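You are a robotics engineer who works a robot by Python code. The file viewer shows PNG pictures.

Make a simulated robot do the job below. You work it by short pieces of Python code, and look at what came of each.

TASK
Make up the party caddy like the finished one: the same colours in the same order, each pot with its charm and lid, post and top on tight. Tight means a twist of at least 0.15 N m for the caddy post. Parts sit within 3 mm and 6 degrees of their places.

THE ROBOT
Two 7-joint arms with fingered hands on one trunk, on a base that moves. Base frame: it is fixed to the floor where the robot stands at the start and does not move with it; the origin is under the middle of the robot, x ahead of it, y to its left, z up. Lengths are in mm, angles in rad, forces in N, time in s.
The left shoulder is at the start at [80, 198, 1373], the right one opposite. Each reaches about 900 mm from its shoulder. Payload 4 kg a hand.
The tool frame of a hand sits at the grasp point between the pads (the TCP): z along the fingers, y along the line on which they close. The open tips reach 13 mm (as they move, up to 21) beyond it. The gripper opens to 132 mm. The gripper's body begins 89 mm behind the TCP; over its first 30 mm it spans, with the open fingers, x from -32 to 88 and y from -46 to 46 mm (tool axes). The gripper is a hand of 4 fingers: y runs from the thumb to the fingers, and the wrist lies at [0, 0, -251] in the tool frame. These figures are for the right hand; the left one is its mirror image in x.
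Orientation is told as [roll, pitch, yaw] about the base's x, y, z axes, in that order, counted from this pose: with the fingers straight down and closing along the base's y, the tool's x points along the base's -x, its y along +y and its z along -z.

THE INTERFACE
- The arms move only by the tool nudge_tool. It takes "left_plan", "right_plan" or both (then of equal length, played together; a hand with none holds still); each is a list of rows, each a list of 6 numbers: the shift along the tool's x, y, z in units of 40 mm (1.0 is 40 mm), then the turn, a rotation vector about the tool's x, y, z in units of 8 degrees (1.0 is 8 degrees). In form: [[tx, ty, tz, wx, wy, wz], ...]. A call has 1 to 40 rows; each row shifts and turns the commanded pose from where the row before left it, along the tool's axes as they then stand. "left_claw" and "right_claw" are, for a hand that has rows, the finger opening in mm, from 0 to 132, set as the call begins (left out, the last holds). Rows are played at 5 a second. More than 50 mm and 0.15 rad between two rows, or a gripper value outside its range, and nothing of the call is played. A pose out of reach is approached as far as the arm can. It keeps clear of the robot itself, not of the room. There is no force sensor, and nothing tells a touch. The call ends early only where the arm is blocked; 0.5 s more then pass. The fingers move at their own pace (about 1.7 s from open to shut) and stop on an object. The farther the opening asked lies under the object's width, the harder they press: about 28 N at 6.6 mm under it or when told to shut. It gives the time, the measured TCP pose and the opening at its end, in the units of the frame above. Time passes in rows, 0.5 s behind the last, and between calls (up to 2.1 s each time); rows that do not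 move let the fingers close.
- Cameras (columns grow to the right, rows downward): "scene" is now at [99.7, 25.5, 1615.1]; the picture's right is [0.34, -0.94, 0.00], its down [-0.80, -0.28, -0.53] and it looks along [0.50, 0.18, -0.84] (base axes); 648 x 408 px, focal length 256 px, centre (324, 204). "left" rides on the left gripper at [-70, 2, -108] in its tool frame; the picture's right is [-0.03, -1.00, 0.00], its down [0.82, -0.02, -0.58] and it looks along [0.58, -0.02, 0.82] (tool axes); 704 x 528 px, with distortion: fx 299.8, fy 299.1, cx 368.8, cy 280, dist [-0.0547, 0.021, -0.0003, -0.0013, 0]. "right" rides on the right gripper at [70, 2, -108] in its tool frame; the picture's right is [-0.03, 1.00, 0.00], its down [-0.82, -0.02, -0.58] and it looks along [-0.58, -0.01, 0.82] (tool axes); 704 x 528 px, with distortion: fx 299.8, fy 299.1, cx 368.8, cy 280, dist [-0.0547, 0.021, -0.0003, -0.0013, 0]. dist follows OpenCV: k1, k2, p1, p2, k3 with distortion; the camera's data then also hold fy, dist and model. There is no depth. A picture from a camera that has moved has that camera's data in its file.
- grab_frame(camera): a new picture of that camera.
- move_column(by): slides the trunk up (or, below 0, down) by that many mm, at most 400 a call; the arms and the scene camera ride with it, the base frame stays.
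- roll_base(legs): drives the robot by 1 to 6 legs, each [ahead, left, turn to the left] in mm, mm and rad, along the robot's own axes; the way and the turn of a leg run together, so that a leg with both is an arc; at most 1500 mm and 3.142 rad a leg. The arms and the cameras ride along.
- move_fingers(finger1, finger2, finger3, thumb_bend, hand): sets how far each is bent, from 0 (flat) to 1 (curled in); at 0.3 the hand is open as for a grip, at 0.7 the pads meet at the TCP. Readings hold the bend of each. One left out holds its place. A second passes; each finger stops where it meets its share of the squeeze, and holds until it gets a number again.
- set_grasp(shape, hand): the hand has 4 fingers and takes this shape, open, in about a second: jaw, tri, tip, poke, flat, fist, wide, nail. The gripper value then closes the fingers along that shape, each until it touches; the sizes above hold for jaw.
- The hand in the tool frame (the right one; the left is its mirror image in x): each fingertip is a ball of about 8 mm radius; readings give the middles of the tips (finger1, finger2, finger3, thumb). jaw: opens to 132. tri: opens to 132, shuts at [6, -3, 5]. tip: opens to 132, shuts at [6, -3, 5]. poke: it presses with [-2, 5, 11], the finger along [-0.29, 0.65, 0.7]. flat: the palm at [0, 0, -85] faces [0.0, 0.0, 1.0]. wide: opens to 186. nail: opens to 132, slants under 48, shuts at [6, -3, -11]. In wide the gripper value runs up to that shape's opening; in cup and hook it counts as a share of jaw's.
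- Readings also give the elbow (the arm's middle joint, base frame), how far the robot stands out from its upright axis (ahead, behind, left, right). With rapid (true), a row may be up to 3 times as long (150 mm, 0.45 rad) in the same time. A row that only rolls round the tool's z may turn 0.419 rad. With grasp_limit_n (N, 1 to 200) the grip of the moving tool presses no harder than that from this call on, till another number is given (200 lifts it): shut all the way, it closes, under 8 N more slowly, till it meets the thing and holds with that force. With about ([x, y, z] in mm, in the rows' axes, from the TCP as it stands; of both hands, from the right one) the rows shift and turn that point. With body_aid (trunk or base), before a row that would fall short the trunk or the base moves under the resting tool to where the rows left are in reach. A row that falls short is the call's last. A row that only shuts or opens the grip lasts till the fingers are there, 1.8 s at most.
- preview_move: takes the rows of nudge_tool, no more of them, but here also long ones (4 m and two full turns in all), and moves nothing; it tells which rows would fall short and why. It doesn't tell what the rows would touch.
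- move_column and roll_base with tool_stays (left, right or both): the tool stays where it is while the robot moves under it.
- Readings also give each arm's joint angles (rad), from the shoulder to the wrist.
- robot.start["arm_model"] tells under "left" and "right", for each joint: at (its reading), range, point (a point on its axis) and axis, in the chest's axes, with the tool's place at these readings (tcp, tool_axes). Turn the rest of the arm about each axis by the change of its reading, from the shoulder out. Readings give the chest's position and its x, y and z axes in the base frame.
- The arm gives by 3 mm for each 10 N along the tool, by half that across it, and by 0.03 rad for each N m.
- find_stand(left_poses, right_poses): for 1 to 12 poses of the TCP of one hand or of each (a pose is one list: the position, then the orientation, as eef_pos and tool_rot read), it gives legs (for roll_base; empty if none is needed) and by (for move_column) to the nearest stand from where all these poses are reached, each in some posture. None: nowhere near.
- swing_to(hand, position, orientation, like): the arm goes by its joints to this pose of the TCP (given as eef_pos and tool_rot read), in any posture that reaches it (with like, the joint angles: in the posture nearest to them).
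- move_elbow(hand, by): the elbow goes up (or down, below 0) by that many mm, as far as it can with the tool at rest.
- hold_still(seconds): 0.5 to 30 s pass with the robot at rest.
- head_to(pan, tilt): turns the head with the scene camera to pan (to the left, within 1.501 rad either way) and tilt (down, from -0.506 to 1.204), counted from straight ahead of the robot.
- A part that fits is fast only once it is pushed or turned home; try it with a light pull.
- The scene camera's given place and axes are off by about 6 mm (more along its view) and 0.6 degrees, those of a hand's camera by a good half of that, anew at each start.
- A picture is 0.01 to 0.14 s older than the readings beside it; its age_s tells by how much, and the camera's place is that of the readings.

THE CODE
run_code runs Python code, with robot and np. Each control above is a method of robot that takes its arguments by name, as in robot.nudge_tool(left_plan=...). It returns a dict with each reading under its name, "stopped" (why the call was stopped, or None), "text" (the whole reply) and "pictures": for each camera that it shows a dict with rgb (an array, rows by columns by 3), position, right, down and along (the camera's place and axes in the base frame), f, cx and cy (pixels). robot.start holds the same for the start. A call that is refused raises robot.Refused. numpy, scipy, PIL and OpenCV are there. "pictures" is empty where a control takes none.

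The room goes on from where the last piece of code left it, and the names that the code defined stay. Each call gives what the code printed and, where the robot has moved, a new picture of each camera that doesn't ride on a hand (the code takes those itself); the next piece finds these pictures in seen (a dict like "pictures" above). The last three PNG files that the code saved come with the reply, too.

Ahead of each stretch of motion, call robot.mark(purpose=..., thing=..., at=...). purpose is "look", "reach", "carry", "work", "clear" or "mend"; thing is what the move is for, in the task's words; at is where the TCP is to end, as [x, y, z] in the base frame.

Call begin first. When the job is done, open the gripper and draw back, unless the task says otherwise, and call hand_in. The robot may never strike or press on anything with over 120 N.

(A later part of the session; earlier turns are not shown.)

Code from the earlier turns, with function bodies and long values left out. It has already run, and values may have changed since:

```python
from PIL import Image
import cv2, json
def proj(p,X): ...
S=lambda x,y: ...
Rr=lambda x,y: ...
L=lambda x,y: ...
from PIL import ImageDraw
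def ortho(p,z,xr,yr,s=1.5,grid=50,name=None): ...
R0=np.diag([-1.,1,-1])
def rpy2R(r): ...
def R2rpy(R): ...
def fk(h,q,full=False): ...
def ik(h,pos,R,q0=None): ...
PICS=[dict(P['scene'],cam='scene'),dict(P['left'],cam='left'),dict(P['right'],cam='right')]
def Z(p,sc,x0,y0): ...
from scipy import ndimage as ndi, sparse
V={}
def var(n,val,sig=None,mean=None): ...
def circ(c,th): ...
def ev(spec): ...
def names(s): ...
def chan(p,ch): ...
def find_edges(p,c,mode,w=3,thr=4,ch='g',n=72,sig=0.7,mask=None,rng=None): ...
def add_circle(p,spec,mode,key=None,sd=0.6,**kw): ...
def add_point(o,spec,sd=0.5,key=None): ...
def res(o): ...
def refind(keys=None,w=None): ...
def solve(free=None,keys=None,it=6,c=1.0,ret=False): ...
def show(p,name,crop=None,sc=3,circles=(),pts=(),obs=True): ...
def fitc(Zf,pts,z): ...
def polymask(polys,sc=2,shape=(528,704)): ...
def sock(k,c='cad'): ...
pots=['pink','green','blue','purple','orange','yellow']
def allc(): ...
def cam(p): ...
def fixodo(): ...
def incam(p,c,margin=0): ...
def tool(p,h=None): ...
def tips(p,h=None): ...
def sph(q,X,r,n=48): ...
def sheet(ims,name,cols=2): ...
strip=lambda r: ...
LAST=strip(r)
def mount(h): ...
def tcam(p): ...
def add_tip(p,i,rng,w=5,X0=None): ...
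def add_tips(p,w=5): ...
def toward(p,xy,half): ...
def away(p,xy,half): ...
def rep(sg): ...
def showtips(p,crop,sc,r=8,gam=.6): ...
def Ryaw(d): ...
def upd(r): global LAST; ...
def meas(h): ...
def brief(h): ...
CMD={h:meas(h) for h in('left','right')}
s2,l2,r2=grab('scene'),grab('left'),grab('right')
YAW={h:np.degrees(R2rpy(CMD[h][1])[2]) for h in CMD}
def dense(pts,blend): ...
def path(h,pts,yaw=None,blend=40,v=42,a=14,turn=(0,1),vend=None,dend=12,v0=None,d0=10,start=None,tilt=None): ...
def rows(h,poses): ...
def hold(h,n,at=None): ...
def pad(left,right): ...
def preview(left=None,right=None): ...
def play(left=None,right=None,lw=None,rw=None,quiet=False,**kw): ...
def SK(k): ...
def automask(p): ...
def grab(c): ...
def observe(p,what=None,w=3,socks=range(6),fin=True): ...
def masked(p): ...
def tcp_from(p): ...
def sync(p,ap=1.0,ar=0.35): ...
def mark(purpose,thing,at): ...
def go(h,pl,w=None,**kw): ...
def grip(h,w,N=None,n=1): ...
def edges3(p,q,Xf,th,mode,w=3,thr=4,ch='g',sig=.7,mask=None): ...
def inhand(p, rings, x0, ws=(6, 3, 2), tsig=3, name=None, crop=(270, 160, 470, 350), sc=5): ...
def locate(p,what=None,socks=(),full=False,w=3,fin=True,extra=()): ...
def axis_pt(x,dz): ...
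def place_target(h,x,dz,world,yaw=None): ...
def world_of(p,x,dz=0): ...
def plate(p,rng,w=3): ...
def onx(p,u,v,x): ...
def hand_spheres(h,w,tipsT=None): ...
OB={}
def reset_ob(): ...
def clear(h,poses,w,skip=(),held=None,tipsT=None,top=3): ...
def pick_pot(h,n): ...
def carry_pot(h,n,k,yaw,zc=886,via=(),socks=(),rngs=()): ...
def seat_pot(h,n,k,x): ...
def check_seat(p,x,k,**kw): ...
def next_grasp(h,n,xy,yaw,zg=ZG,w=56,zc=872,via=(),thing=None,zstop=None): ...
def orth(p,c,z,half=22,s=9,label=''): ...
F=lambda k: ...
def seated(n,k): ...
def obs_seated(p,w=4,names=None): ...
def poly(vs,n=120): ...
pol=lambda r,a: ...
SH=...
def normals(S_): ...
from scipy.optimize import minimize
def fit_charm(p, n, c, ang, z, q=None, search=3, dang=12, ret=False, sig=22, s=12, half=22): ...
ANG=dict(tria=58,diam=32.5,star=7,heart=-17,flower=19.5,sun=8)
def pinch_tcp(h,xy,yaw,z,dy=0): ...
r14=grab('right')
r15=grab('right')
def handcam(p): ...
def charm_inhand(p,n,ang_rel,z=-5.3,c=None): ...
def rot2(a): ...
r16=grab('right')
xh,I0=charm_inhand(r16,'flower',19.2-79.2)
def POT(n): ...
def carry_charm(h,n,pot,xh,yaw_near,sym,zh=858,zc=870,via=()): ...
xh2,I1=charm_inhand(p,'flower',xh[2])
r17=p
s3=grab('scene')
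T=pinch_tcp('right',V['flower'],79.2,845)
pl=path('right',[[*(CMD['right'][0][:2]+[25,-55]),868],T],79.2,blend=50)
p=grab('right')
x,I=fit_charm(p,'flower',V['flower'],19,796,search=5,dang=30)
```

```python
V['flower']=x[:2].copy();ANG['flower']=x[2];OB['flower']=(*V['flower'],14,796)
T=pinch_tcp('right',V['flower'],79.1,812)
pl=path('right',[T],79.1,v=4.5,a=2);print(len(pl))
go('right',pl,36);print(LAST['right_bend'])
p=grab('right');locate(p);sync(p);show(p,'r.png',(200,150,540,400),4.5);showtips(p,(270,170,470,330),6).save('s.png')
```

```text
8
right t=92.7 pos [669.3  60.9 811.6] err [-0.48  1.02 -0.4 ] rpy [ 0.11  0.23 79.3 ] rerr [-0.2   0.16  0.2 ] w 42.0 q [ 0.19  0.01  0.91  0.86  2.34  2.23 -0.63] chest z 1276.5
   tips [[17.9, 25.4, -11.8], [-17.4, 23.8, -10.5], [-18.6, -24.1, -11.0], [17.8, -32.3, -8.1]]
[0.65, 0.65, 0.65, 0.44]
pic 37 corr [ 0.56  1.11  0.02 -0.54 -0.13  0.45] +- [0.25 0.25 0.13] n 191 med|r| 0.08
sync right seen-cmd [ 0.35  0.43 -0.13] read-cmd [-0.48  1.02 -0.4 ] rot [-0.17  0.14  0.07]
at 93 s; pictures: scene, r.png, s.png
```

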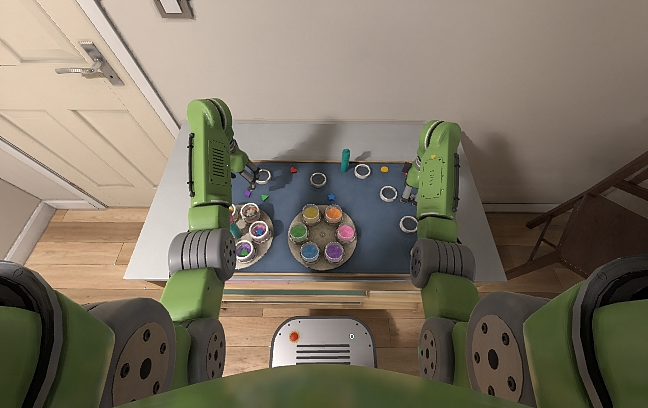

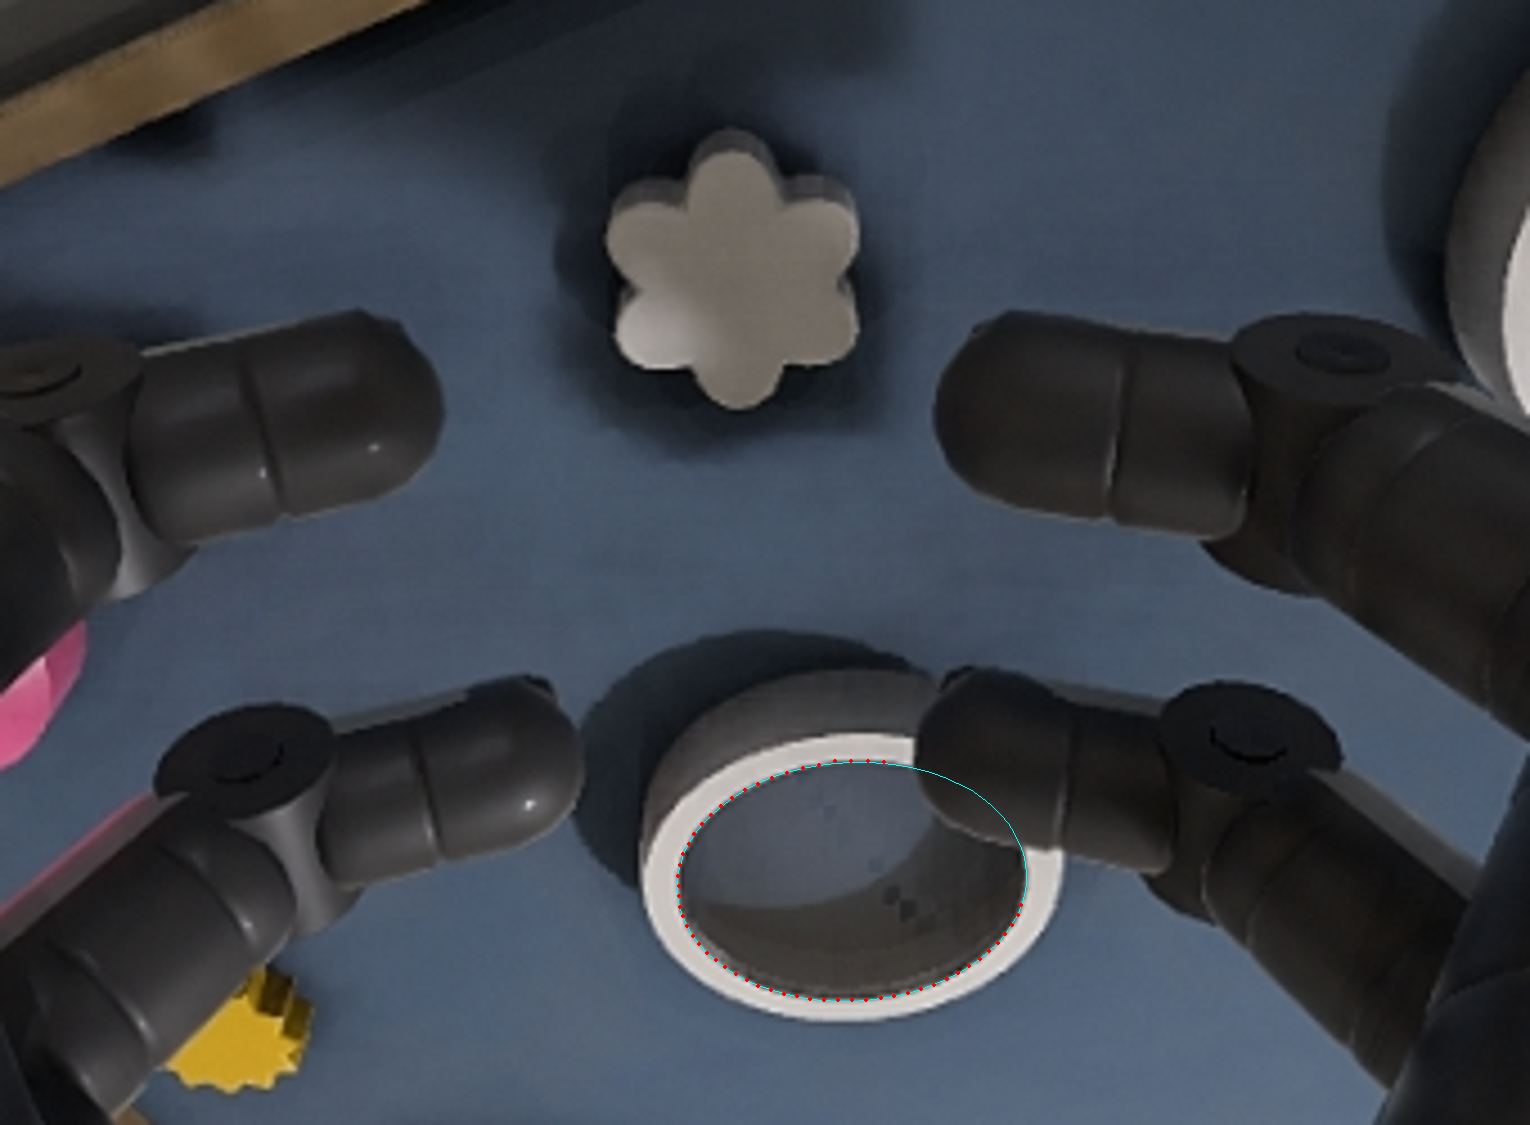

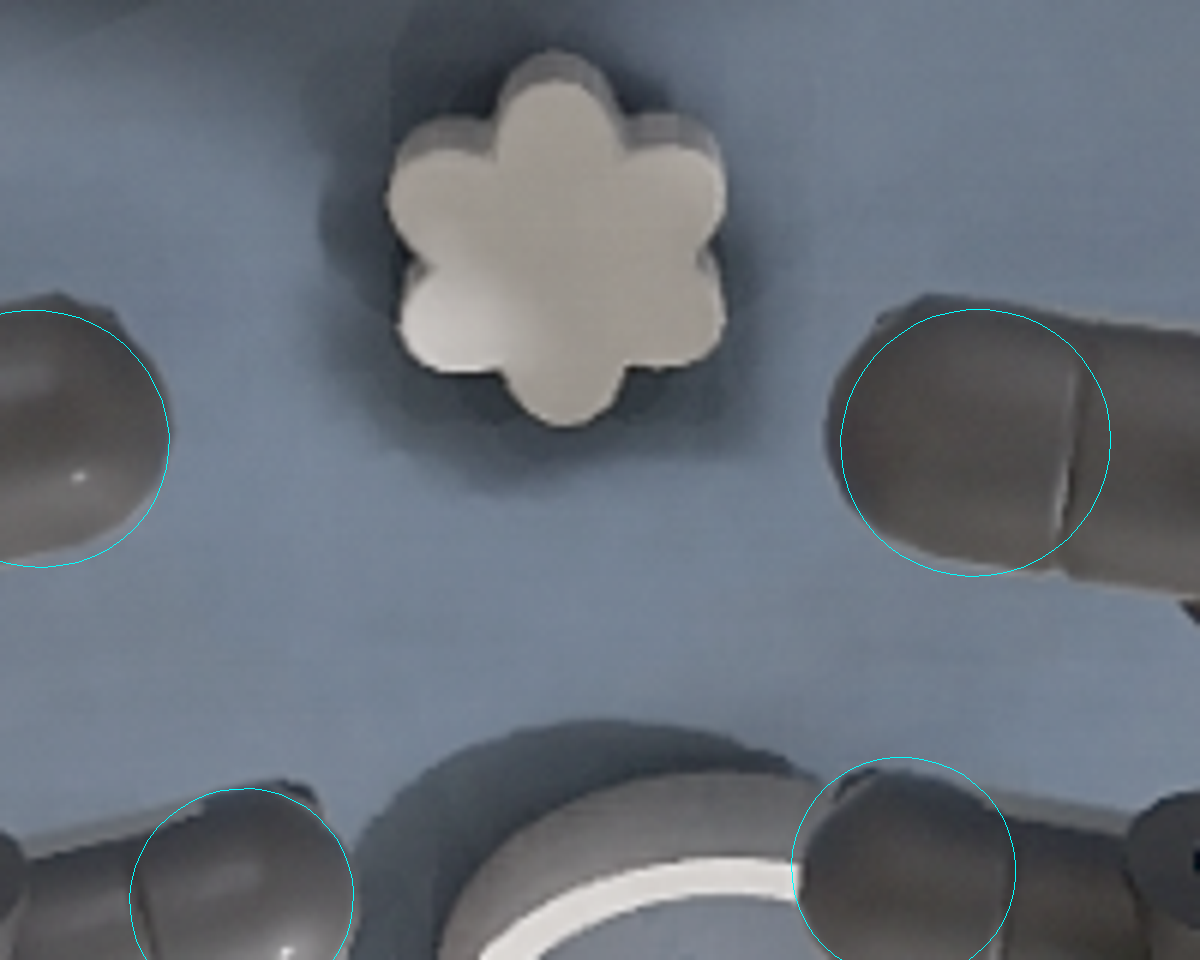

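```python
def tips_now(h):
    rr=robot.preview_move(**{h+'_plan':[[0,0,0,0,0,0]]});k=[k for k in rr if 'fingertips' in k and k.startswith(h)][0]
    return (np.array(rr[k])-CMD[h][0])@CMD[h][1]
print(tips_now('right'))
ZN=784.5
T=pinch_tcp('right',V['flower'],79.1,ZN)
go('right',path('right',[T+[0,0,12],T],blend=5,v=12,a=8,vend=4,dend=6))
pa=grab('right');locate(pa);print(tcp_from(pa)[0])
grip('right',0,5)
pb=grab('right');locate(pb);print(tcp_from(pb)[0])
mark('carry','flower charm into the orange pot',[*POT('orange'),835])
go('right',path('right',[CMD['right'][0]+[0,0,20]],v=8,a=8))
pc=grab('right')
sheet([show(q_,None,(270,180,470,330),4) for q_ in(pa,pb,pc)],'r.png')
```

```text
[[ 17.4   25.31 -11.09]
 [-18.1   26.02 -11.14]
 [-18.51 -23.8  -11.17]
 [ 17.23 -28.62 -11.13]]
right t=94.4 pos [668.5  60.8 784.9] err [-1.28  0.92  0.4 ] rpy [-0.23  0.06 79.18] rerr [-0.1  -0.21  0.08] w 36.2 q [ 0.19  0.02  0.83  0.87  2.4   2.13 -0.58] chest z 1276.5
   tips [[18.0, 26.4, -11.1], [-18.8, 24.4, -10.7], [-17.7, -25.9, -11.1], [18.2, -25.7, -11.4]]
pic 38 corr [ 1.46 -1.12  0.44  1.54 -0.13 -1.52] +- [0.23 0.25 0.15] n 109 med|r| 0.09
[669.17  59.93 785.58]
right t=95.7 pos [668.5  60.8 784.7] err [-1.28  0.92  0.2 ] rpy [-0.23  0.06 79.18] rerr [-0.1  -0.21  0.08] w 15.9 q [ 0.19  0.02  0.83  0.87  2.4   2.13 -0.58] chest z 1276.5
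   tips [[18.4, 17.7, -10.9], [-18.0, 9.5, -11.2], [-17.7, -9.5, -11.2], [18.1, -22.1, -10.9]]
pic 39 corr [ 1.29 -1.05  0.39  1.4  -0.36 -1.53] +- [0.24 0.25 0.16] n 99 med|r| 0.07
[669.46  59.81 785.36]
right t=97.0 pos [668.6  60.9 804.6] err [-1.18  1.02  0.1 ] rpy [-0.23  0.06 79.18] rerr [-0.1  -0.21  0.08] w 9.9 q [ 0.19  0.01  0.89  0.87  2.36  2.2  -0.62] chest z 1276.5
   tips [[18.4, 17.7, -10.9], [-18.4, 5.9, -10.7], [-18.6, -6.4, -11.2], [18.1, -17.4, -9.4]]
at 97 s; pictures: scene, r.png
```

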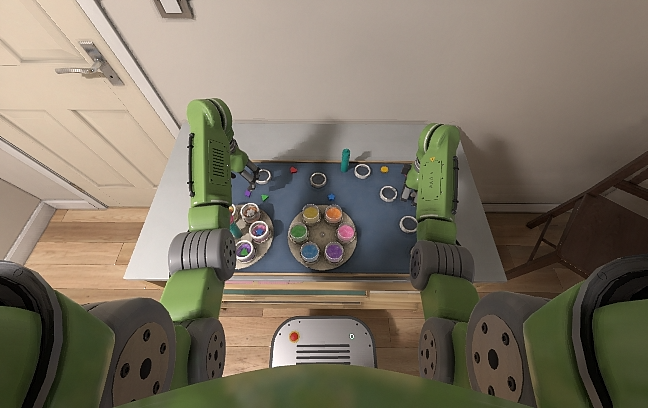

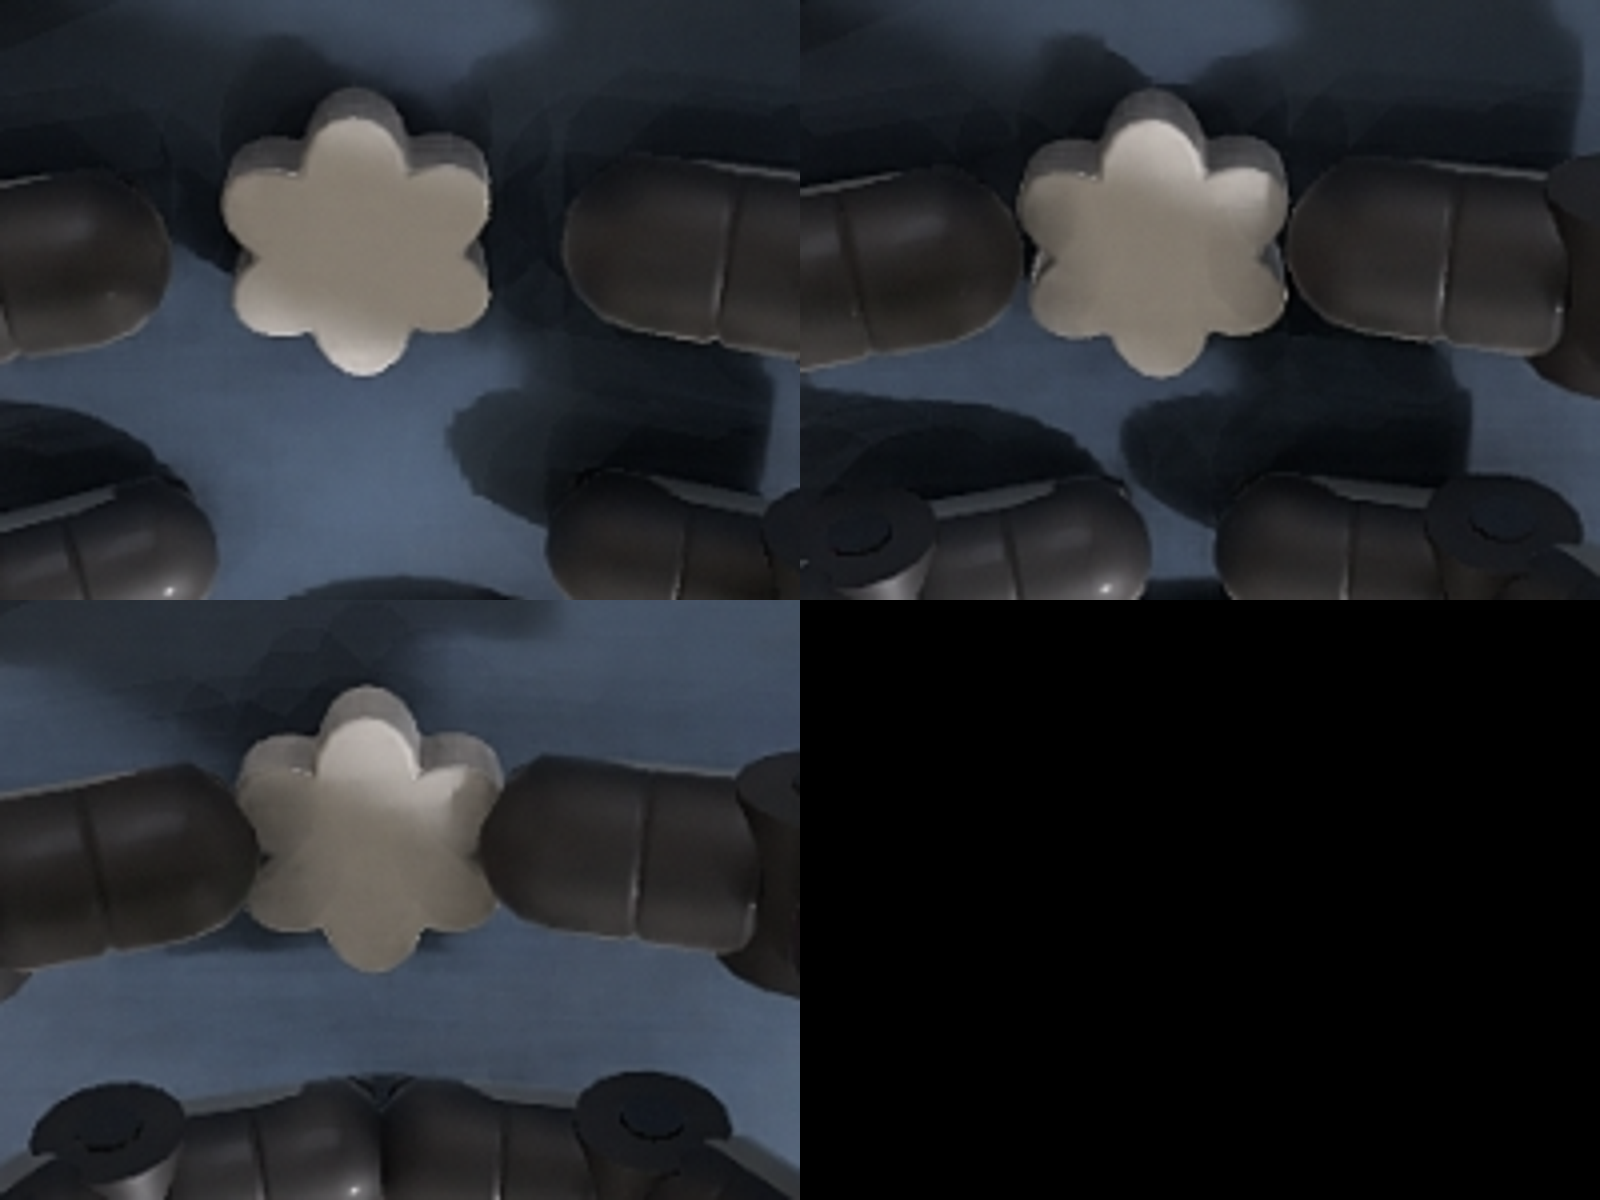

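```python
def nail_tips(w=22): return [(sx*18,sy*(w/2+8),-11) for sx in(1,-1) for sy in(1,-1)]
def carry_charm(h,n,pot,xh,yaw_near,sym,zh=846,zc=858,via=(),v0=None):
    yaw=8.4-xh[2];yaw+=sym*np.round((yaw_near-yaw)/sym)
    T=np.r_[POT(pot)-rot2(yaw)@xh[:2],zh];mark('carry','%s charm into the %s pot'%(n,pot),[*T[:2],837]);OB.pop(n,None)
    pl=path(h,[[*CMD[h][0][:2],zc]]+[[*v_,zc] for v_ in via]+[[*T[:2],zc],T],yaw,blend=[(35,40)]+[80]*len(via)+[(45,12)],turn=(25,-12),v0=v0,d0=16,v=38,a=11)
    c=clear(h,pl,24,skip=['plate'],tipsT=nail_tips());print(c,'yaw',yaw);assert c[0][1]>3
    go(h,pl)
    return grab(h)
p=grab('right');xh,I0=charm_inhand(p,'flower',-60,z=10.3)
p=carry_charm('right','flower','orange',xh,68,60)
xh2,I1=charm_inhand(p,'flower',xh[2],z=10.3);locate(p,extra=obs_seated(p));sync(p)
sheet([I0,I1],'s.png');show(p,'r.png',(230,100,530,350),5)
```

```text
charm flower p 41 [-20.66   0.45 -60.3 ] q 0.32
[('orange', 13.0), ('yellow', 13.1), ('lidC', 16.4)] yaw 68.69762434803314
right t=99.8 pos [562.2 316.4 846.7] err [1.04 2.88 0.7 ] rpy [ 0.   -0.17 68.98] rerr [ 0.16 -0.06  0.29] w 9.8 q [-0.43 -0.11  0.95  1.1   2.16  2.5  -0.02] chest z 1277.4
   tips [[18.4, 17.7, -10.9], [-18.4, 5.9, -10.7], [-18.6, -6.4, -11.2], [18.1, -17.4, -9.4]]
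charm flower p 42 [-15.78  -3.02 -43.3 ] q 0.17
pic 42 corr [ 1.12  0.21 -0.21 -2.06  0.67 -1.26] +- [0.11 0.1  0.07] n 245 med|r| 0.12
sync right seen-cmd [-0.02  1.86  0.99] read-cmd [1.04 2.88 0.7 ] rot [ 0.18 -0.06  0.23]
at 100 s; pictures: scene, s.png, r.png
```

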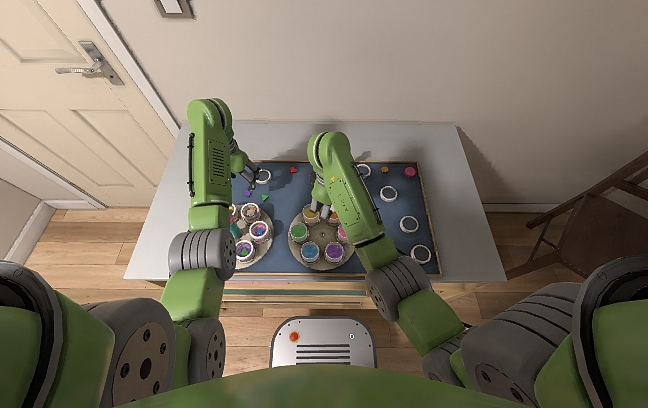

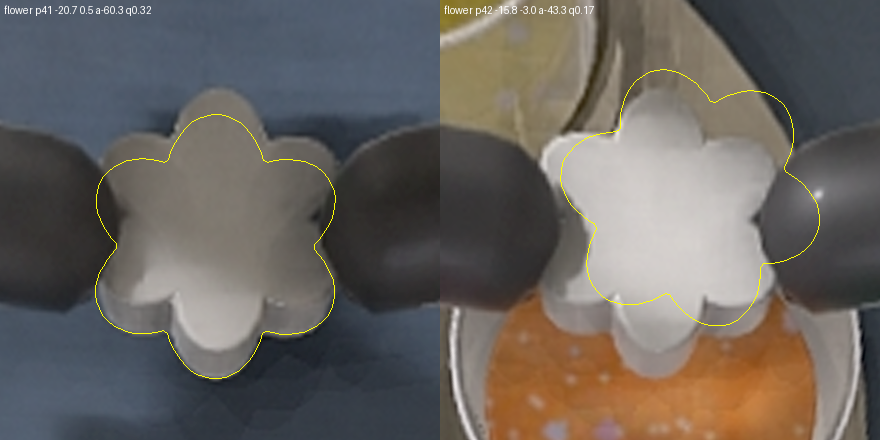

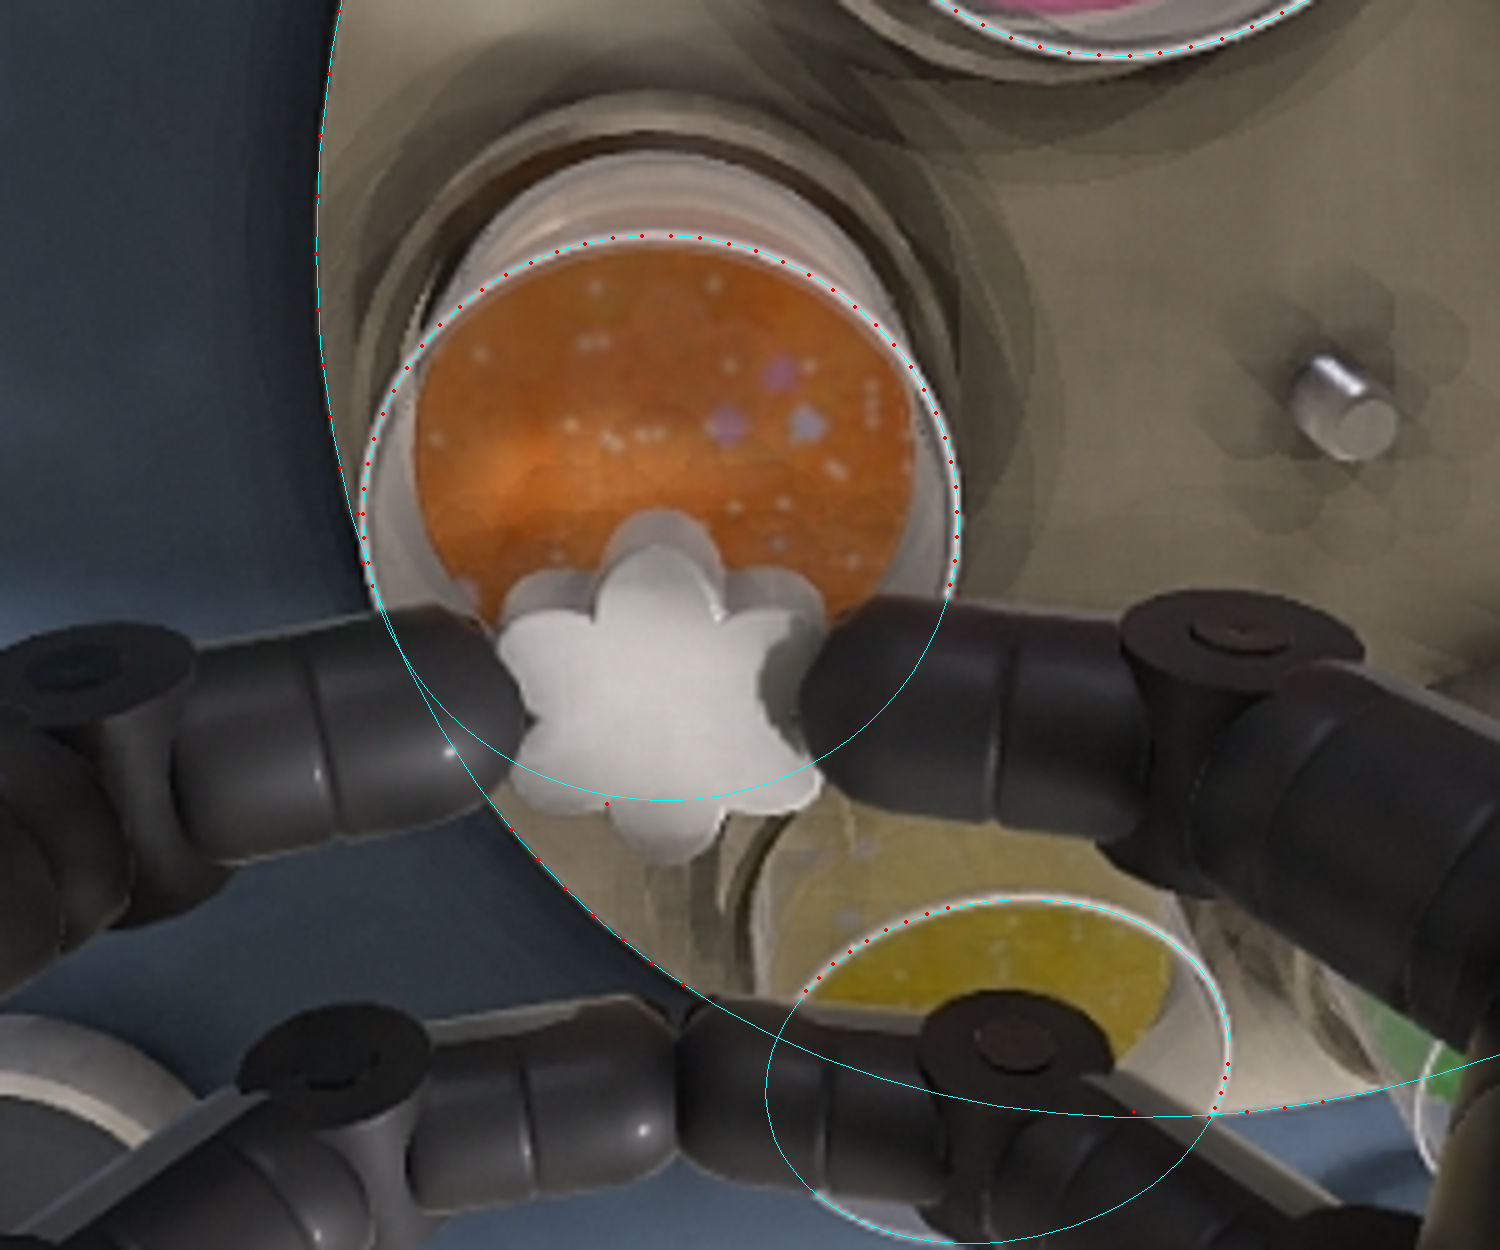

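```python
def drop_charm(h,n,pot,xh,sym,zr=835.5,w=34):
    yaw=8.4-xh[2];yaw+=sym*np.round((YAW[h]-yaw)/sym)
    T=np.r_[POT(pot)-rot2(yaw)@xh[:2],zr]
    go(h,path(h,[T],yaw,v=6,a=5))
    pa=grab(h)
    grip(h,w)
    pb=grab(h);locate(pb,extra=obs_seated(pb))
    return pa,pb
pa,pb=drop_charm('right','flower','orange',np.array([-17.9,.45,-60.3]),60)
print(tcp_from(pb)[0])
x,I=fit_charm(pb,'flower',POT('orange'),8.4,824,search=6,dang=28);I.save('s.png');print(x[:2]-POT('orange'))
sheet([show(q_,None,(270,140,470,330),4) for q_ in(pa,pb)],'r.png')
```

```text
right t=101.6 pos [558.9 309.7 835.1] err [-1.26 -1.25 -0.4 ] rpy [ 0.06 -0.23 68.47] rerr [ 0.23 -0.03 -0.23] w 9.3 q [-0.42 -0.12  0.92  1.12  2.18  2.47  0.  ] chest z 1277.4
   tips [[18.2, 17.5, -9.1], [-18.4, 5.9, -10.7], [-18.6, -6.4, -11.2], [17.9, -19.0, -10.3]]
right t=103.1 pos [558.9 310.1 835. ] err [-1.26 -0.85 -0.5 ] rpy [ 0.06 -0.23 68.47] rerr [ 0.23 -0.03 -0.23] w 34.1 q [-0.42 -0.12  0.92  1.12  2.19  2.47  0.  ] chest z 1277.4
   tips [[18.1, 24.5, -10.3], [-18.0, 24.1, -11.2], [-18.9, -25.3, -11.5], [18.2, -24.9, -11.3]]
pic 44 corr [ 0.65 -1.34 -0.21  0.18  1.56  0.16] +- [0.11 0.14 0.08] n 207 med|r| 0.19
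[560.22 309.21 835.02]
charm flower p 44 [554.27 291.18  11.73] q 0.40
[ 1.03 -3.25]
at 103 s; pictures: scene, s.png, r.png
```

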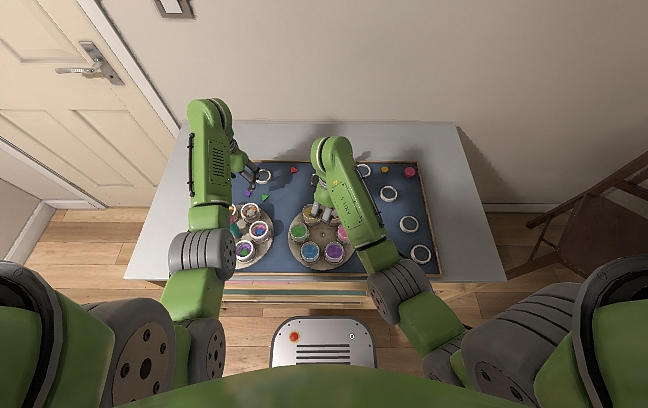

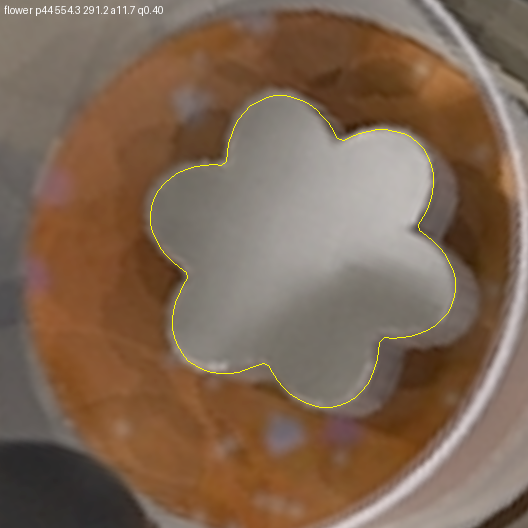

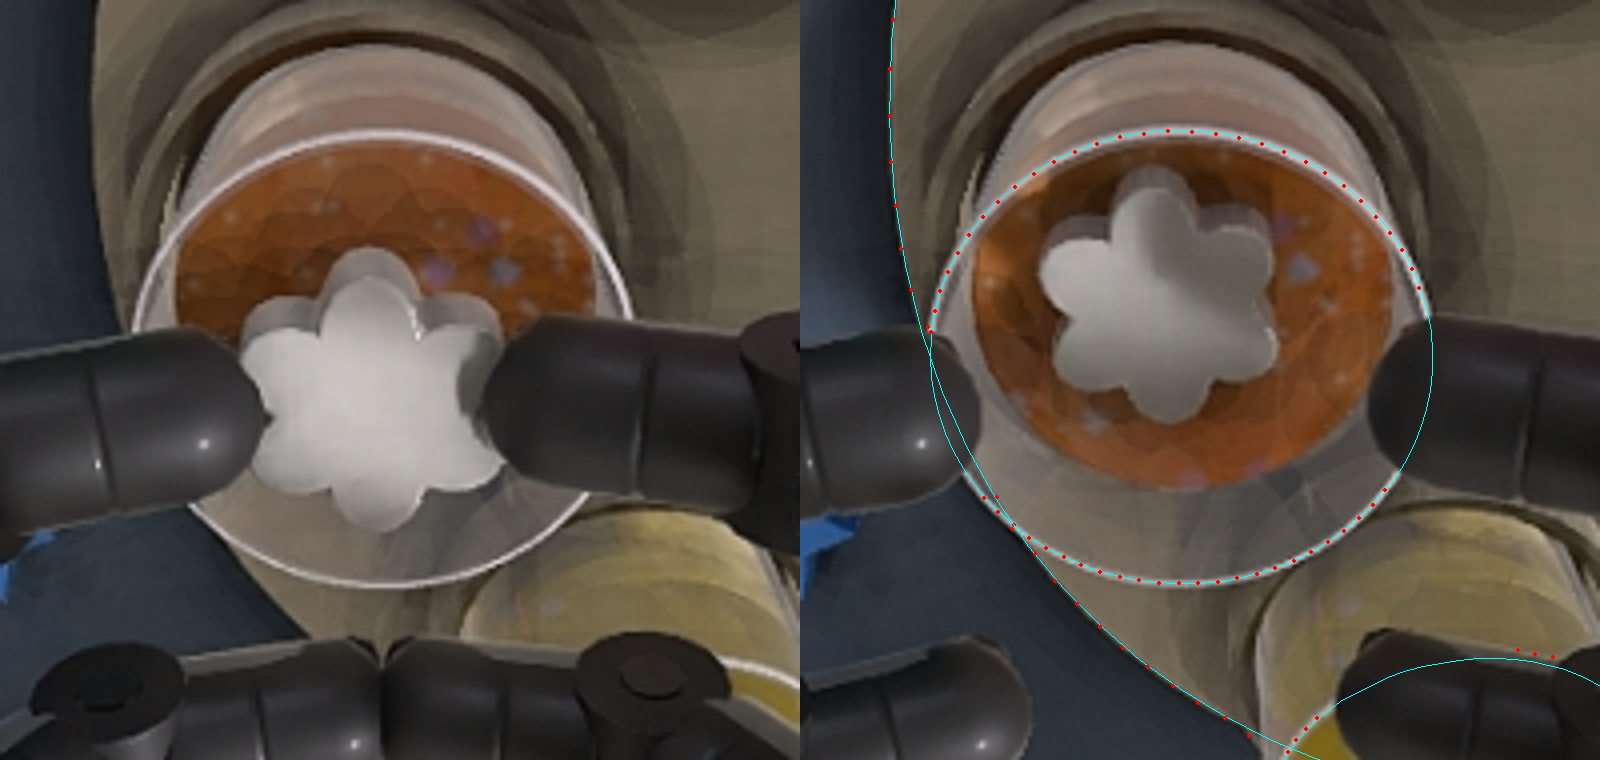

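```python
def fit_charm(p,n,c,ang,z,q=None,search=3,dang=12,s=10,half=22,mask=True,cap=14):
    q=q or cam(p);g=np.arange(-half,half,1/s)+.5/s;X,Y=np.meshgrid(c[0]-g,c[1]-g,indexing='ij')
    uv=proj(q,np.stack([X.ravel(),Y.ravel(),np.full(X.size,z)],1)).astype(np.float32)
    im=cv2.remap(p['rgb'],uv[:,0].reshape(X.shape),uv[:,1].reshape(X.shape),cv2.INTER_CUBIC).astype(np.float32)
    S_=SH[n];N=normals(S_);C=q['position'];k=(C[2]-z)/(C[2]-z+8);vd=C[:2]-c;vd=vd/np.linalg.norm(vd)
    def grads(sg): return [np.stack([-ndi.gaussian_filter(im[...,j],sg*s,order=o)*s for j in range(3)],-1) for o in((1,0),(0,1))]
    def outl(x):
        Rm=rot2(x[2]);P_=S_@Rm.T+x[:2];Nn=N@Rm.T;B=C[:2]+(P_-C[:2])*k;vis=Nn@vd>.35
        return P_,Nn,B,vis
    def samp(G,P_,Nn):
        co=[(half-(P_[:,0]-c[0]))*s-.5,(half-(P_[:,1]-c[1]))*s-.5]
        v_=np.stack([ndi.map_coordinates(G[0][...,j],co,order=1)*Nn[:,0]+ndi.map_coordinates(G[1][...,j],co,order=1)*Nn[:,1] for j in range(3)],1)
        m=np.linalg.norm(v_,axis=1);return m/(m+cap)
    def cost(x,G):
        P_,Nn,B,vis=outl(x);return -(samp(G,P_,Nn).sum()+samp(G,B[vis],Nn[vis]).sum())/(len(P_)*1.38)
    G1,G2=grads(.55),grads(.25)
    Gd=[np.array([c[0]+a,c[1]+b,ang+d]) for a in np.arange(-search,search+.1,.75) for b in np.arange(-search,search+.1,.75) for d in np.arange(-dang,dang+.1,4)]
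    Gd.sort(key=lambda x:cost(x,G1))
    os_=[minimize(cost,x,args=(G2,),method='Nelder-Mead',options=dict(initial_simplex=np.r_[[x],x+np.diag([.4,.4,2])],xatol=.02,fatol=1e-5)) for x in Gd[:5]]
    o=min(os_,key=lambda o:o.fun);x=o.x
    I=Image.fromarray((255*(np.clip(im,0,255)/255)**.8).astype(np.uint8));d=ImageDraw.Draw(I);P_,Nn,B,vis=outl(x);T=lambda P_:[((half-(b-c[1]))*s,(half-(a-c[0]))*s) for a,b in P_]
    d.line(T(np.r_[P_,P_[:1]]),fill=(255,255,0));d.point(T(B[vis]),fill=(0,255,255));d.text((4,4),'%s p%d %.1f %.1f a%.1f q%.2f'%(n,p['id'],*x,-o.fun),fill=(255,255,255))
    print('charm',n,'p',p['id'],x,'q %.2f'%-o.fun)
    return x,I
ims=[]
for i in(41,42,43):
    xh,I=charm_inhand(PICS[i],'flower',-60,z=10.3);ims.append(I)
locate(pa,extra=obs_seated(pa));t,R=tcp_from(pa);print(t,(t+R@R0@[*xh[:2],10.3])[:2]-POT('orange'))
x,I=fit_charm(pb,'flower',POT('orange'),8.4,824,search=6,dang=28);ims.append(I);print(x[:2]-POT('orange'),x[:2]-SK(5))
sheet(ims,'s.png',4)
sync(pb)
```

```text
charm flower p 41 [-17.89   0.28 -60.79] q 0.74
charm flower p 42 [-17.94   0.36 -60.69] q 0.74
charm flower p 43 [-17.85   0.65 -60.29] q 0.76
pic 43 corr [ 0.54 -1.24 -0.33  0.52  1.6  -0.2 ] +- [0.11 0.13 0.08] n 189 med|r| 0.1
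[560.31 308.75 835.16] [-0.13 -2.1 ]
charm flower p 44 [554.35 291.5   12.24] q 0.83
[ 1.11 -2.94] [ 0.54 -2.29]
sync right seen-cmd [ 0.06 -1.74 -0.48] read-cmd [-1.26 -0.85 -0.5 ] rot [ 0.27 -0.05 -0.29]
at 103 s; pictures: s.png
```

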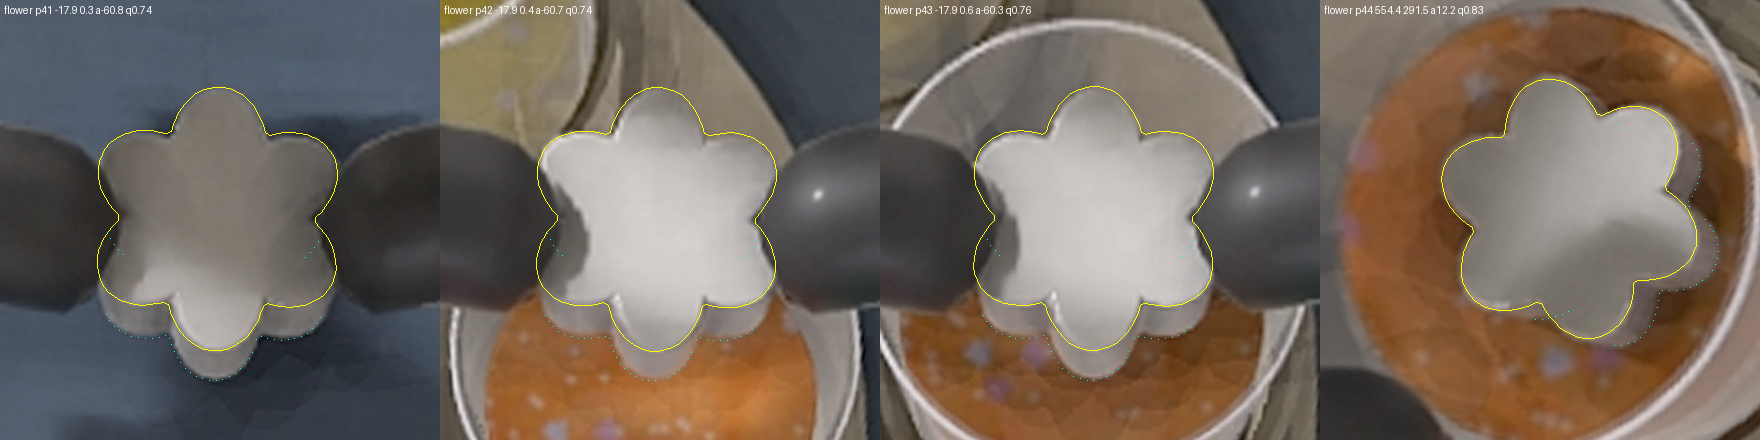

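```python
CH={'flower':x.copy()}
def nail_tcp(h,xy,yaw,z,far=False): return np.array([*xy,z])-Ryaw(yaw)@[(18 if h=='right' else -18)*(-1 if far else 1),0,0]
def reach_charm(h,n,yaw,far=False,zc=856,via=(),w=36,lift=True):
    T=nail_tcp(h,V[n],yaw,ZN,far);mark('reach',n+' charm',T)
    pts=([[*CMD[h][0][:2],zc]] if lift else [])+[[*v_,zc] for v_ in via]+[[*T[:2],zc if lift else 830],T]
    pl=path(h,pts,yaw,blend=([(14,35)] if lift else [])+[80]*len(via)+[(60,40)],turn=(15,-35),v=40,a=12,vend=5,dend=9)
    c=clear(h,pl,w+2,tipsT=nail_tips(w+2),top=4);print(c);assert c[0][1]>0 and [v_ for k_,v_ in c if k_!=n and k_ not in pots][0]>4
    go(h,pl,w)
    p=grab(h);locate(p);t=tcp_from(p)[0];print('tcp',t,t-CMD[h][0]);return p
def pinch_c(h,far): return np.array([(-18 if h=='right' else 18)*(-1 if far else 1),0.])
def take_charm(h,n,far):
    grip(h,0,5,n=3)
    p=grab(h);xh,I=charm_inhand(p,n,ANG[n]-YAW[h],z=10.5,c=pinch_c(h,far));return p,xh,I
p=reach_charm('right','sun',12,far=True)
p2,xh,I=take_charm('right','sun',True);I.save('s.png')
sheet([show(q_,None,(250,190,490,390),3.3) for q_ in(p,p2)],'r.png')
```

```text
[('orange', 2.1), ('yellow', 2.3), ('sun', 5.0), ('lidD', 7.6)]
right t=106.2 pos [752.6 138.4 785. ] err [0.71 0.74 0.5 ] rpy [-0.23  0.23 12.03] rerr [-0.27  0.18  0.03] w 35.4 q [0.04 0.58 0.27 0.78 2.47 2.01 0.81] chest z 1277.5
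   tips [[18.5, 25.7, -11.0], [-17.8, 26.1, -11.4], [-18.1, -26.0, -11.0], [18.1, -25.9, -10.2]]
pic 45 corr [-0.65  0.69 -0.26 -0.27 -0.44 -0.4 ] +- [0.2  0.2  0.29] n 37 med|r| 0.17
tcp [753.09 136.29 786.1 ] [ 1.2  -1.37  1.6 ]
right t=107.5 pos [752.5 138.4 785. ] err [0.61 0.74 0.5 ] rpy [-0.23  0.11 12.03] rerr [-0.25  0.06  0.03] w 16.6 q [0.04 0.58 0.27 0.79 2.47 2.01 0.81] chest z 1277.5
   tips [[18.1, 10.8, -11.0], [-17.6, 21.4, -11.5], [-18.8, -21.2, -10.6], [18.1, -13.6, -9.8]]
charm sun p 46 [17.24  0.5   4.86] q 0.77
at 108 s; pictures: scene, s.png, r.png
```

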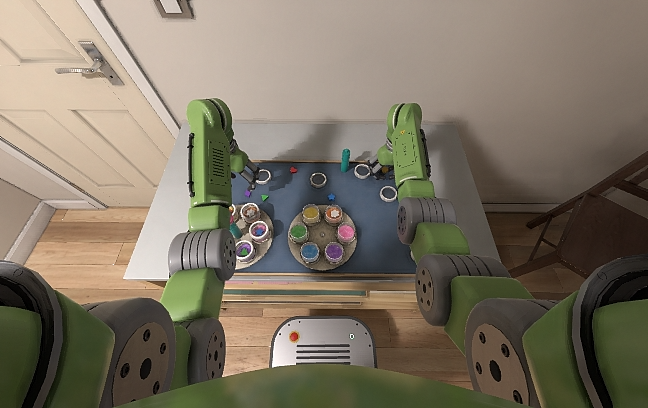

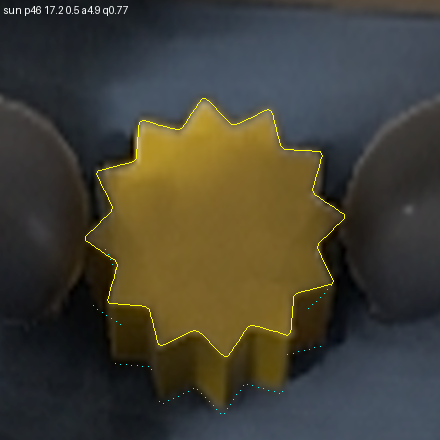

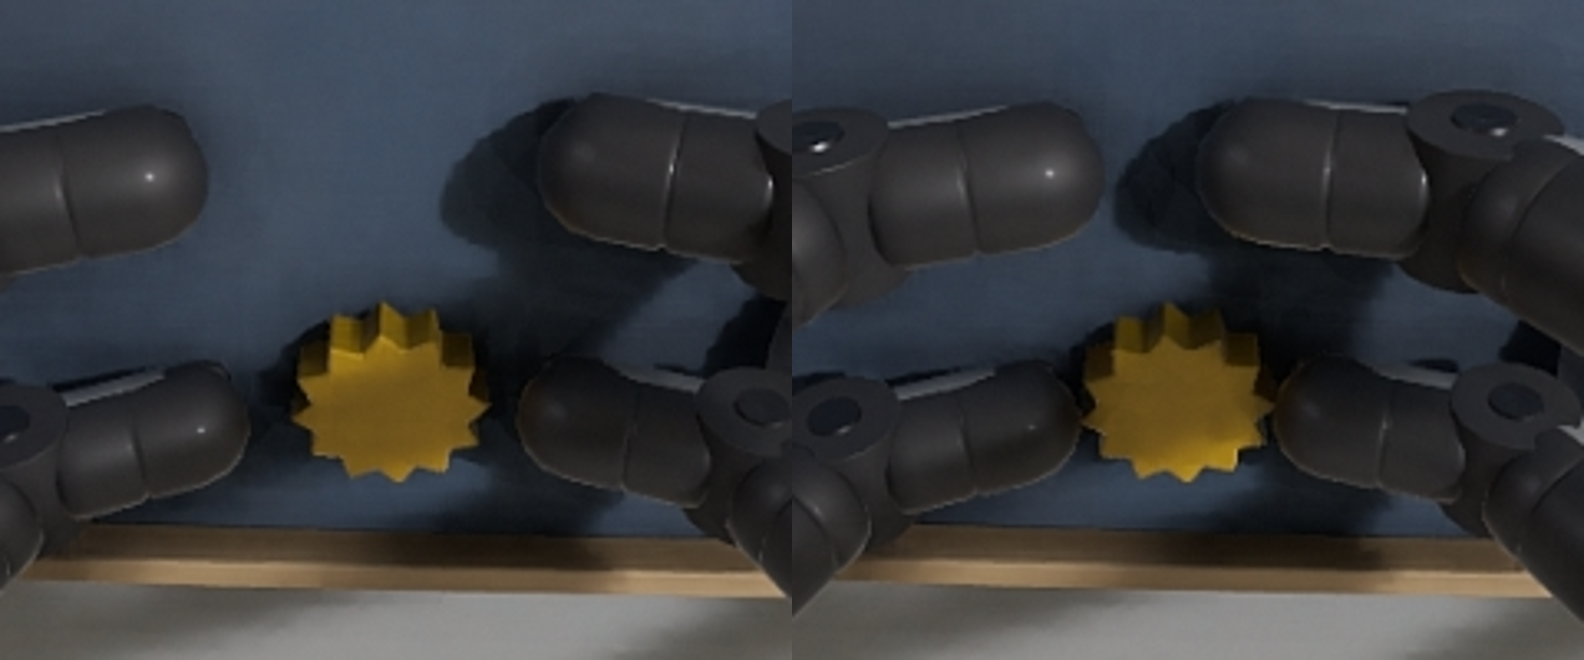

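```python
go('right',hold('right',2))
p=grab('right');xh,I=charm_inhand(p,'sun',4,z=10.5,c=pinch_c('right',True));I.save('s.png');show(p,'r.png',(250,190,490,390),4)
```

```text
right t=108.4 pos [752.6 137.9 785.5] err [0.71 0.24 1.  ] rpy [-0.23  0.23 12.03] rerr [-0.27  0.18  0.03] w 7.8 q [0.04 0.58 0.27 0.78 2.47 2.01 0.81] chest z 1277.5
   tips [[18.0, 5.6, -9.8], [-17.6, 21.4, -11.5], [-18.8, -21.2, -10.6], [18.6, -7.2, -10.6]]
charm sun p 47 [17.13  0.5   4.7 ] q 0.77
at 108 s; pictures: scene, s.png, r.png
```

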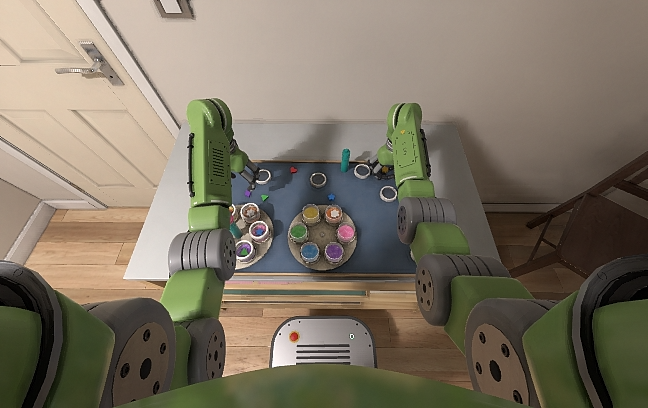

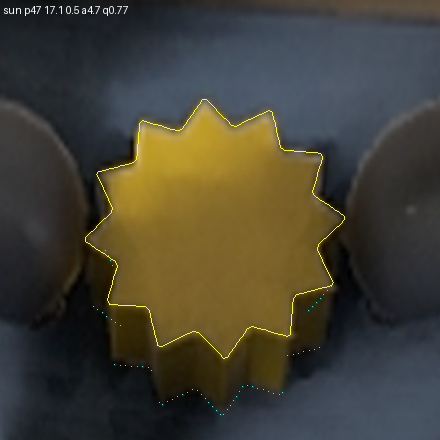

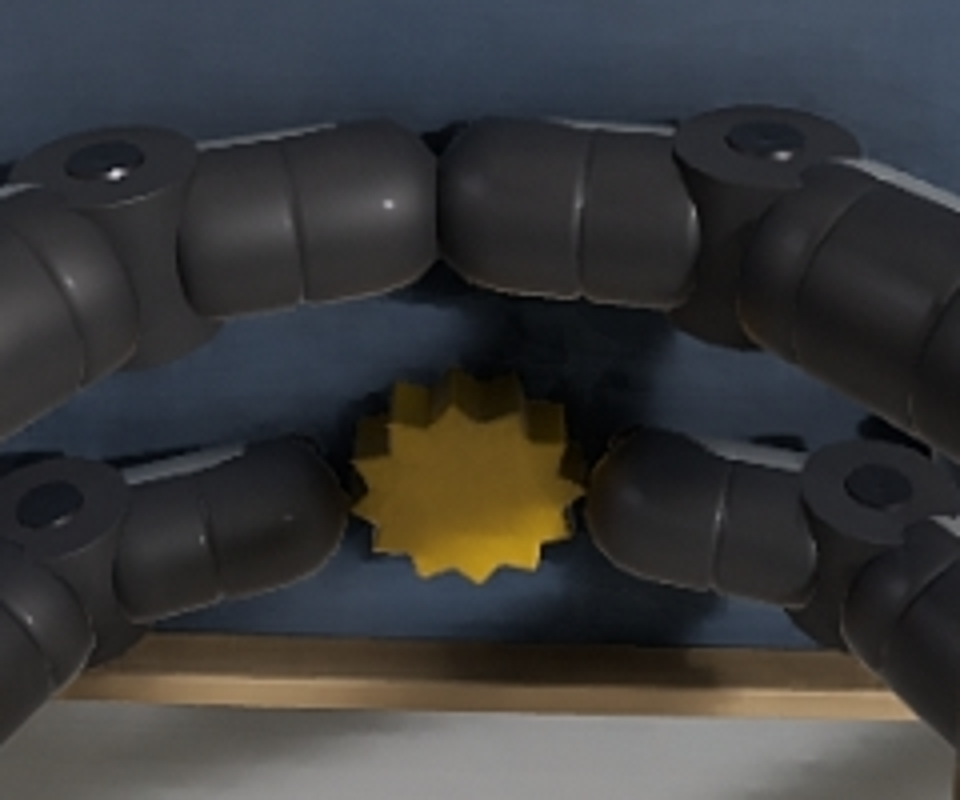

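```python
print(tips_now('right'));p=grab('right');show(p,'r.png',(250,190,490,390),4)
```

```text
[[ 18.97   6.43 -10.5 ]
 [-16.9   21.29 -11.5 ]
 [-17.18 -20.68 -11.5 ]
 [ 18.74  -6.91 -10.5 ]]
at 108 s; pictures: scene, r.png
```

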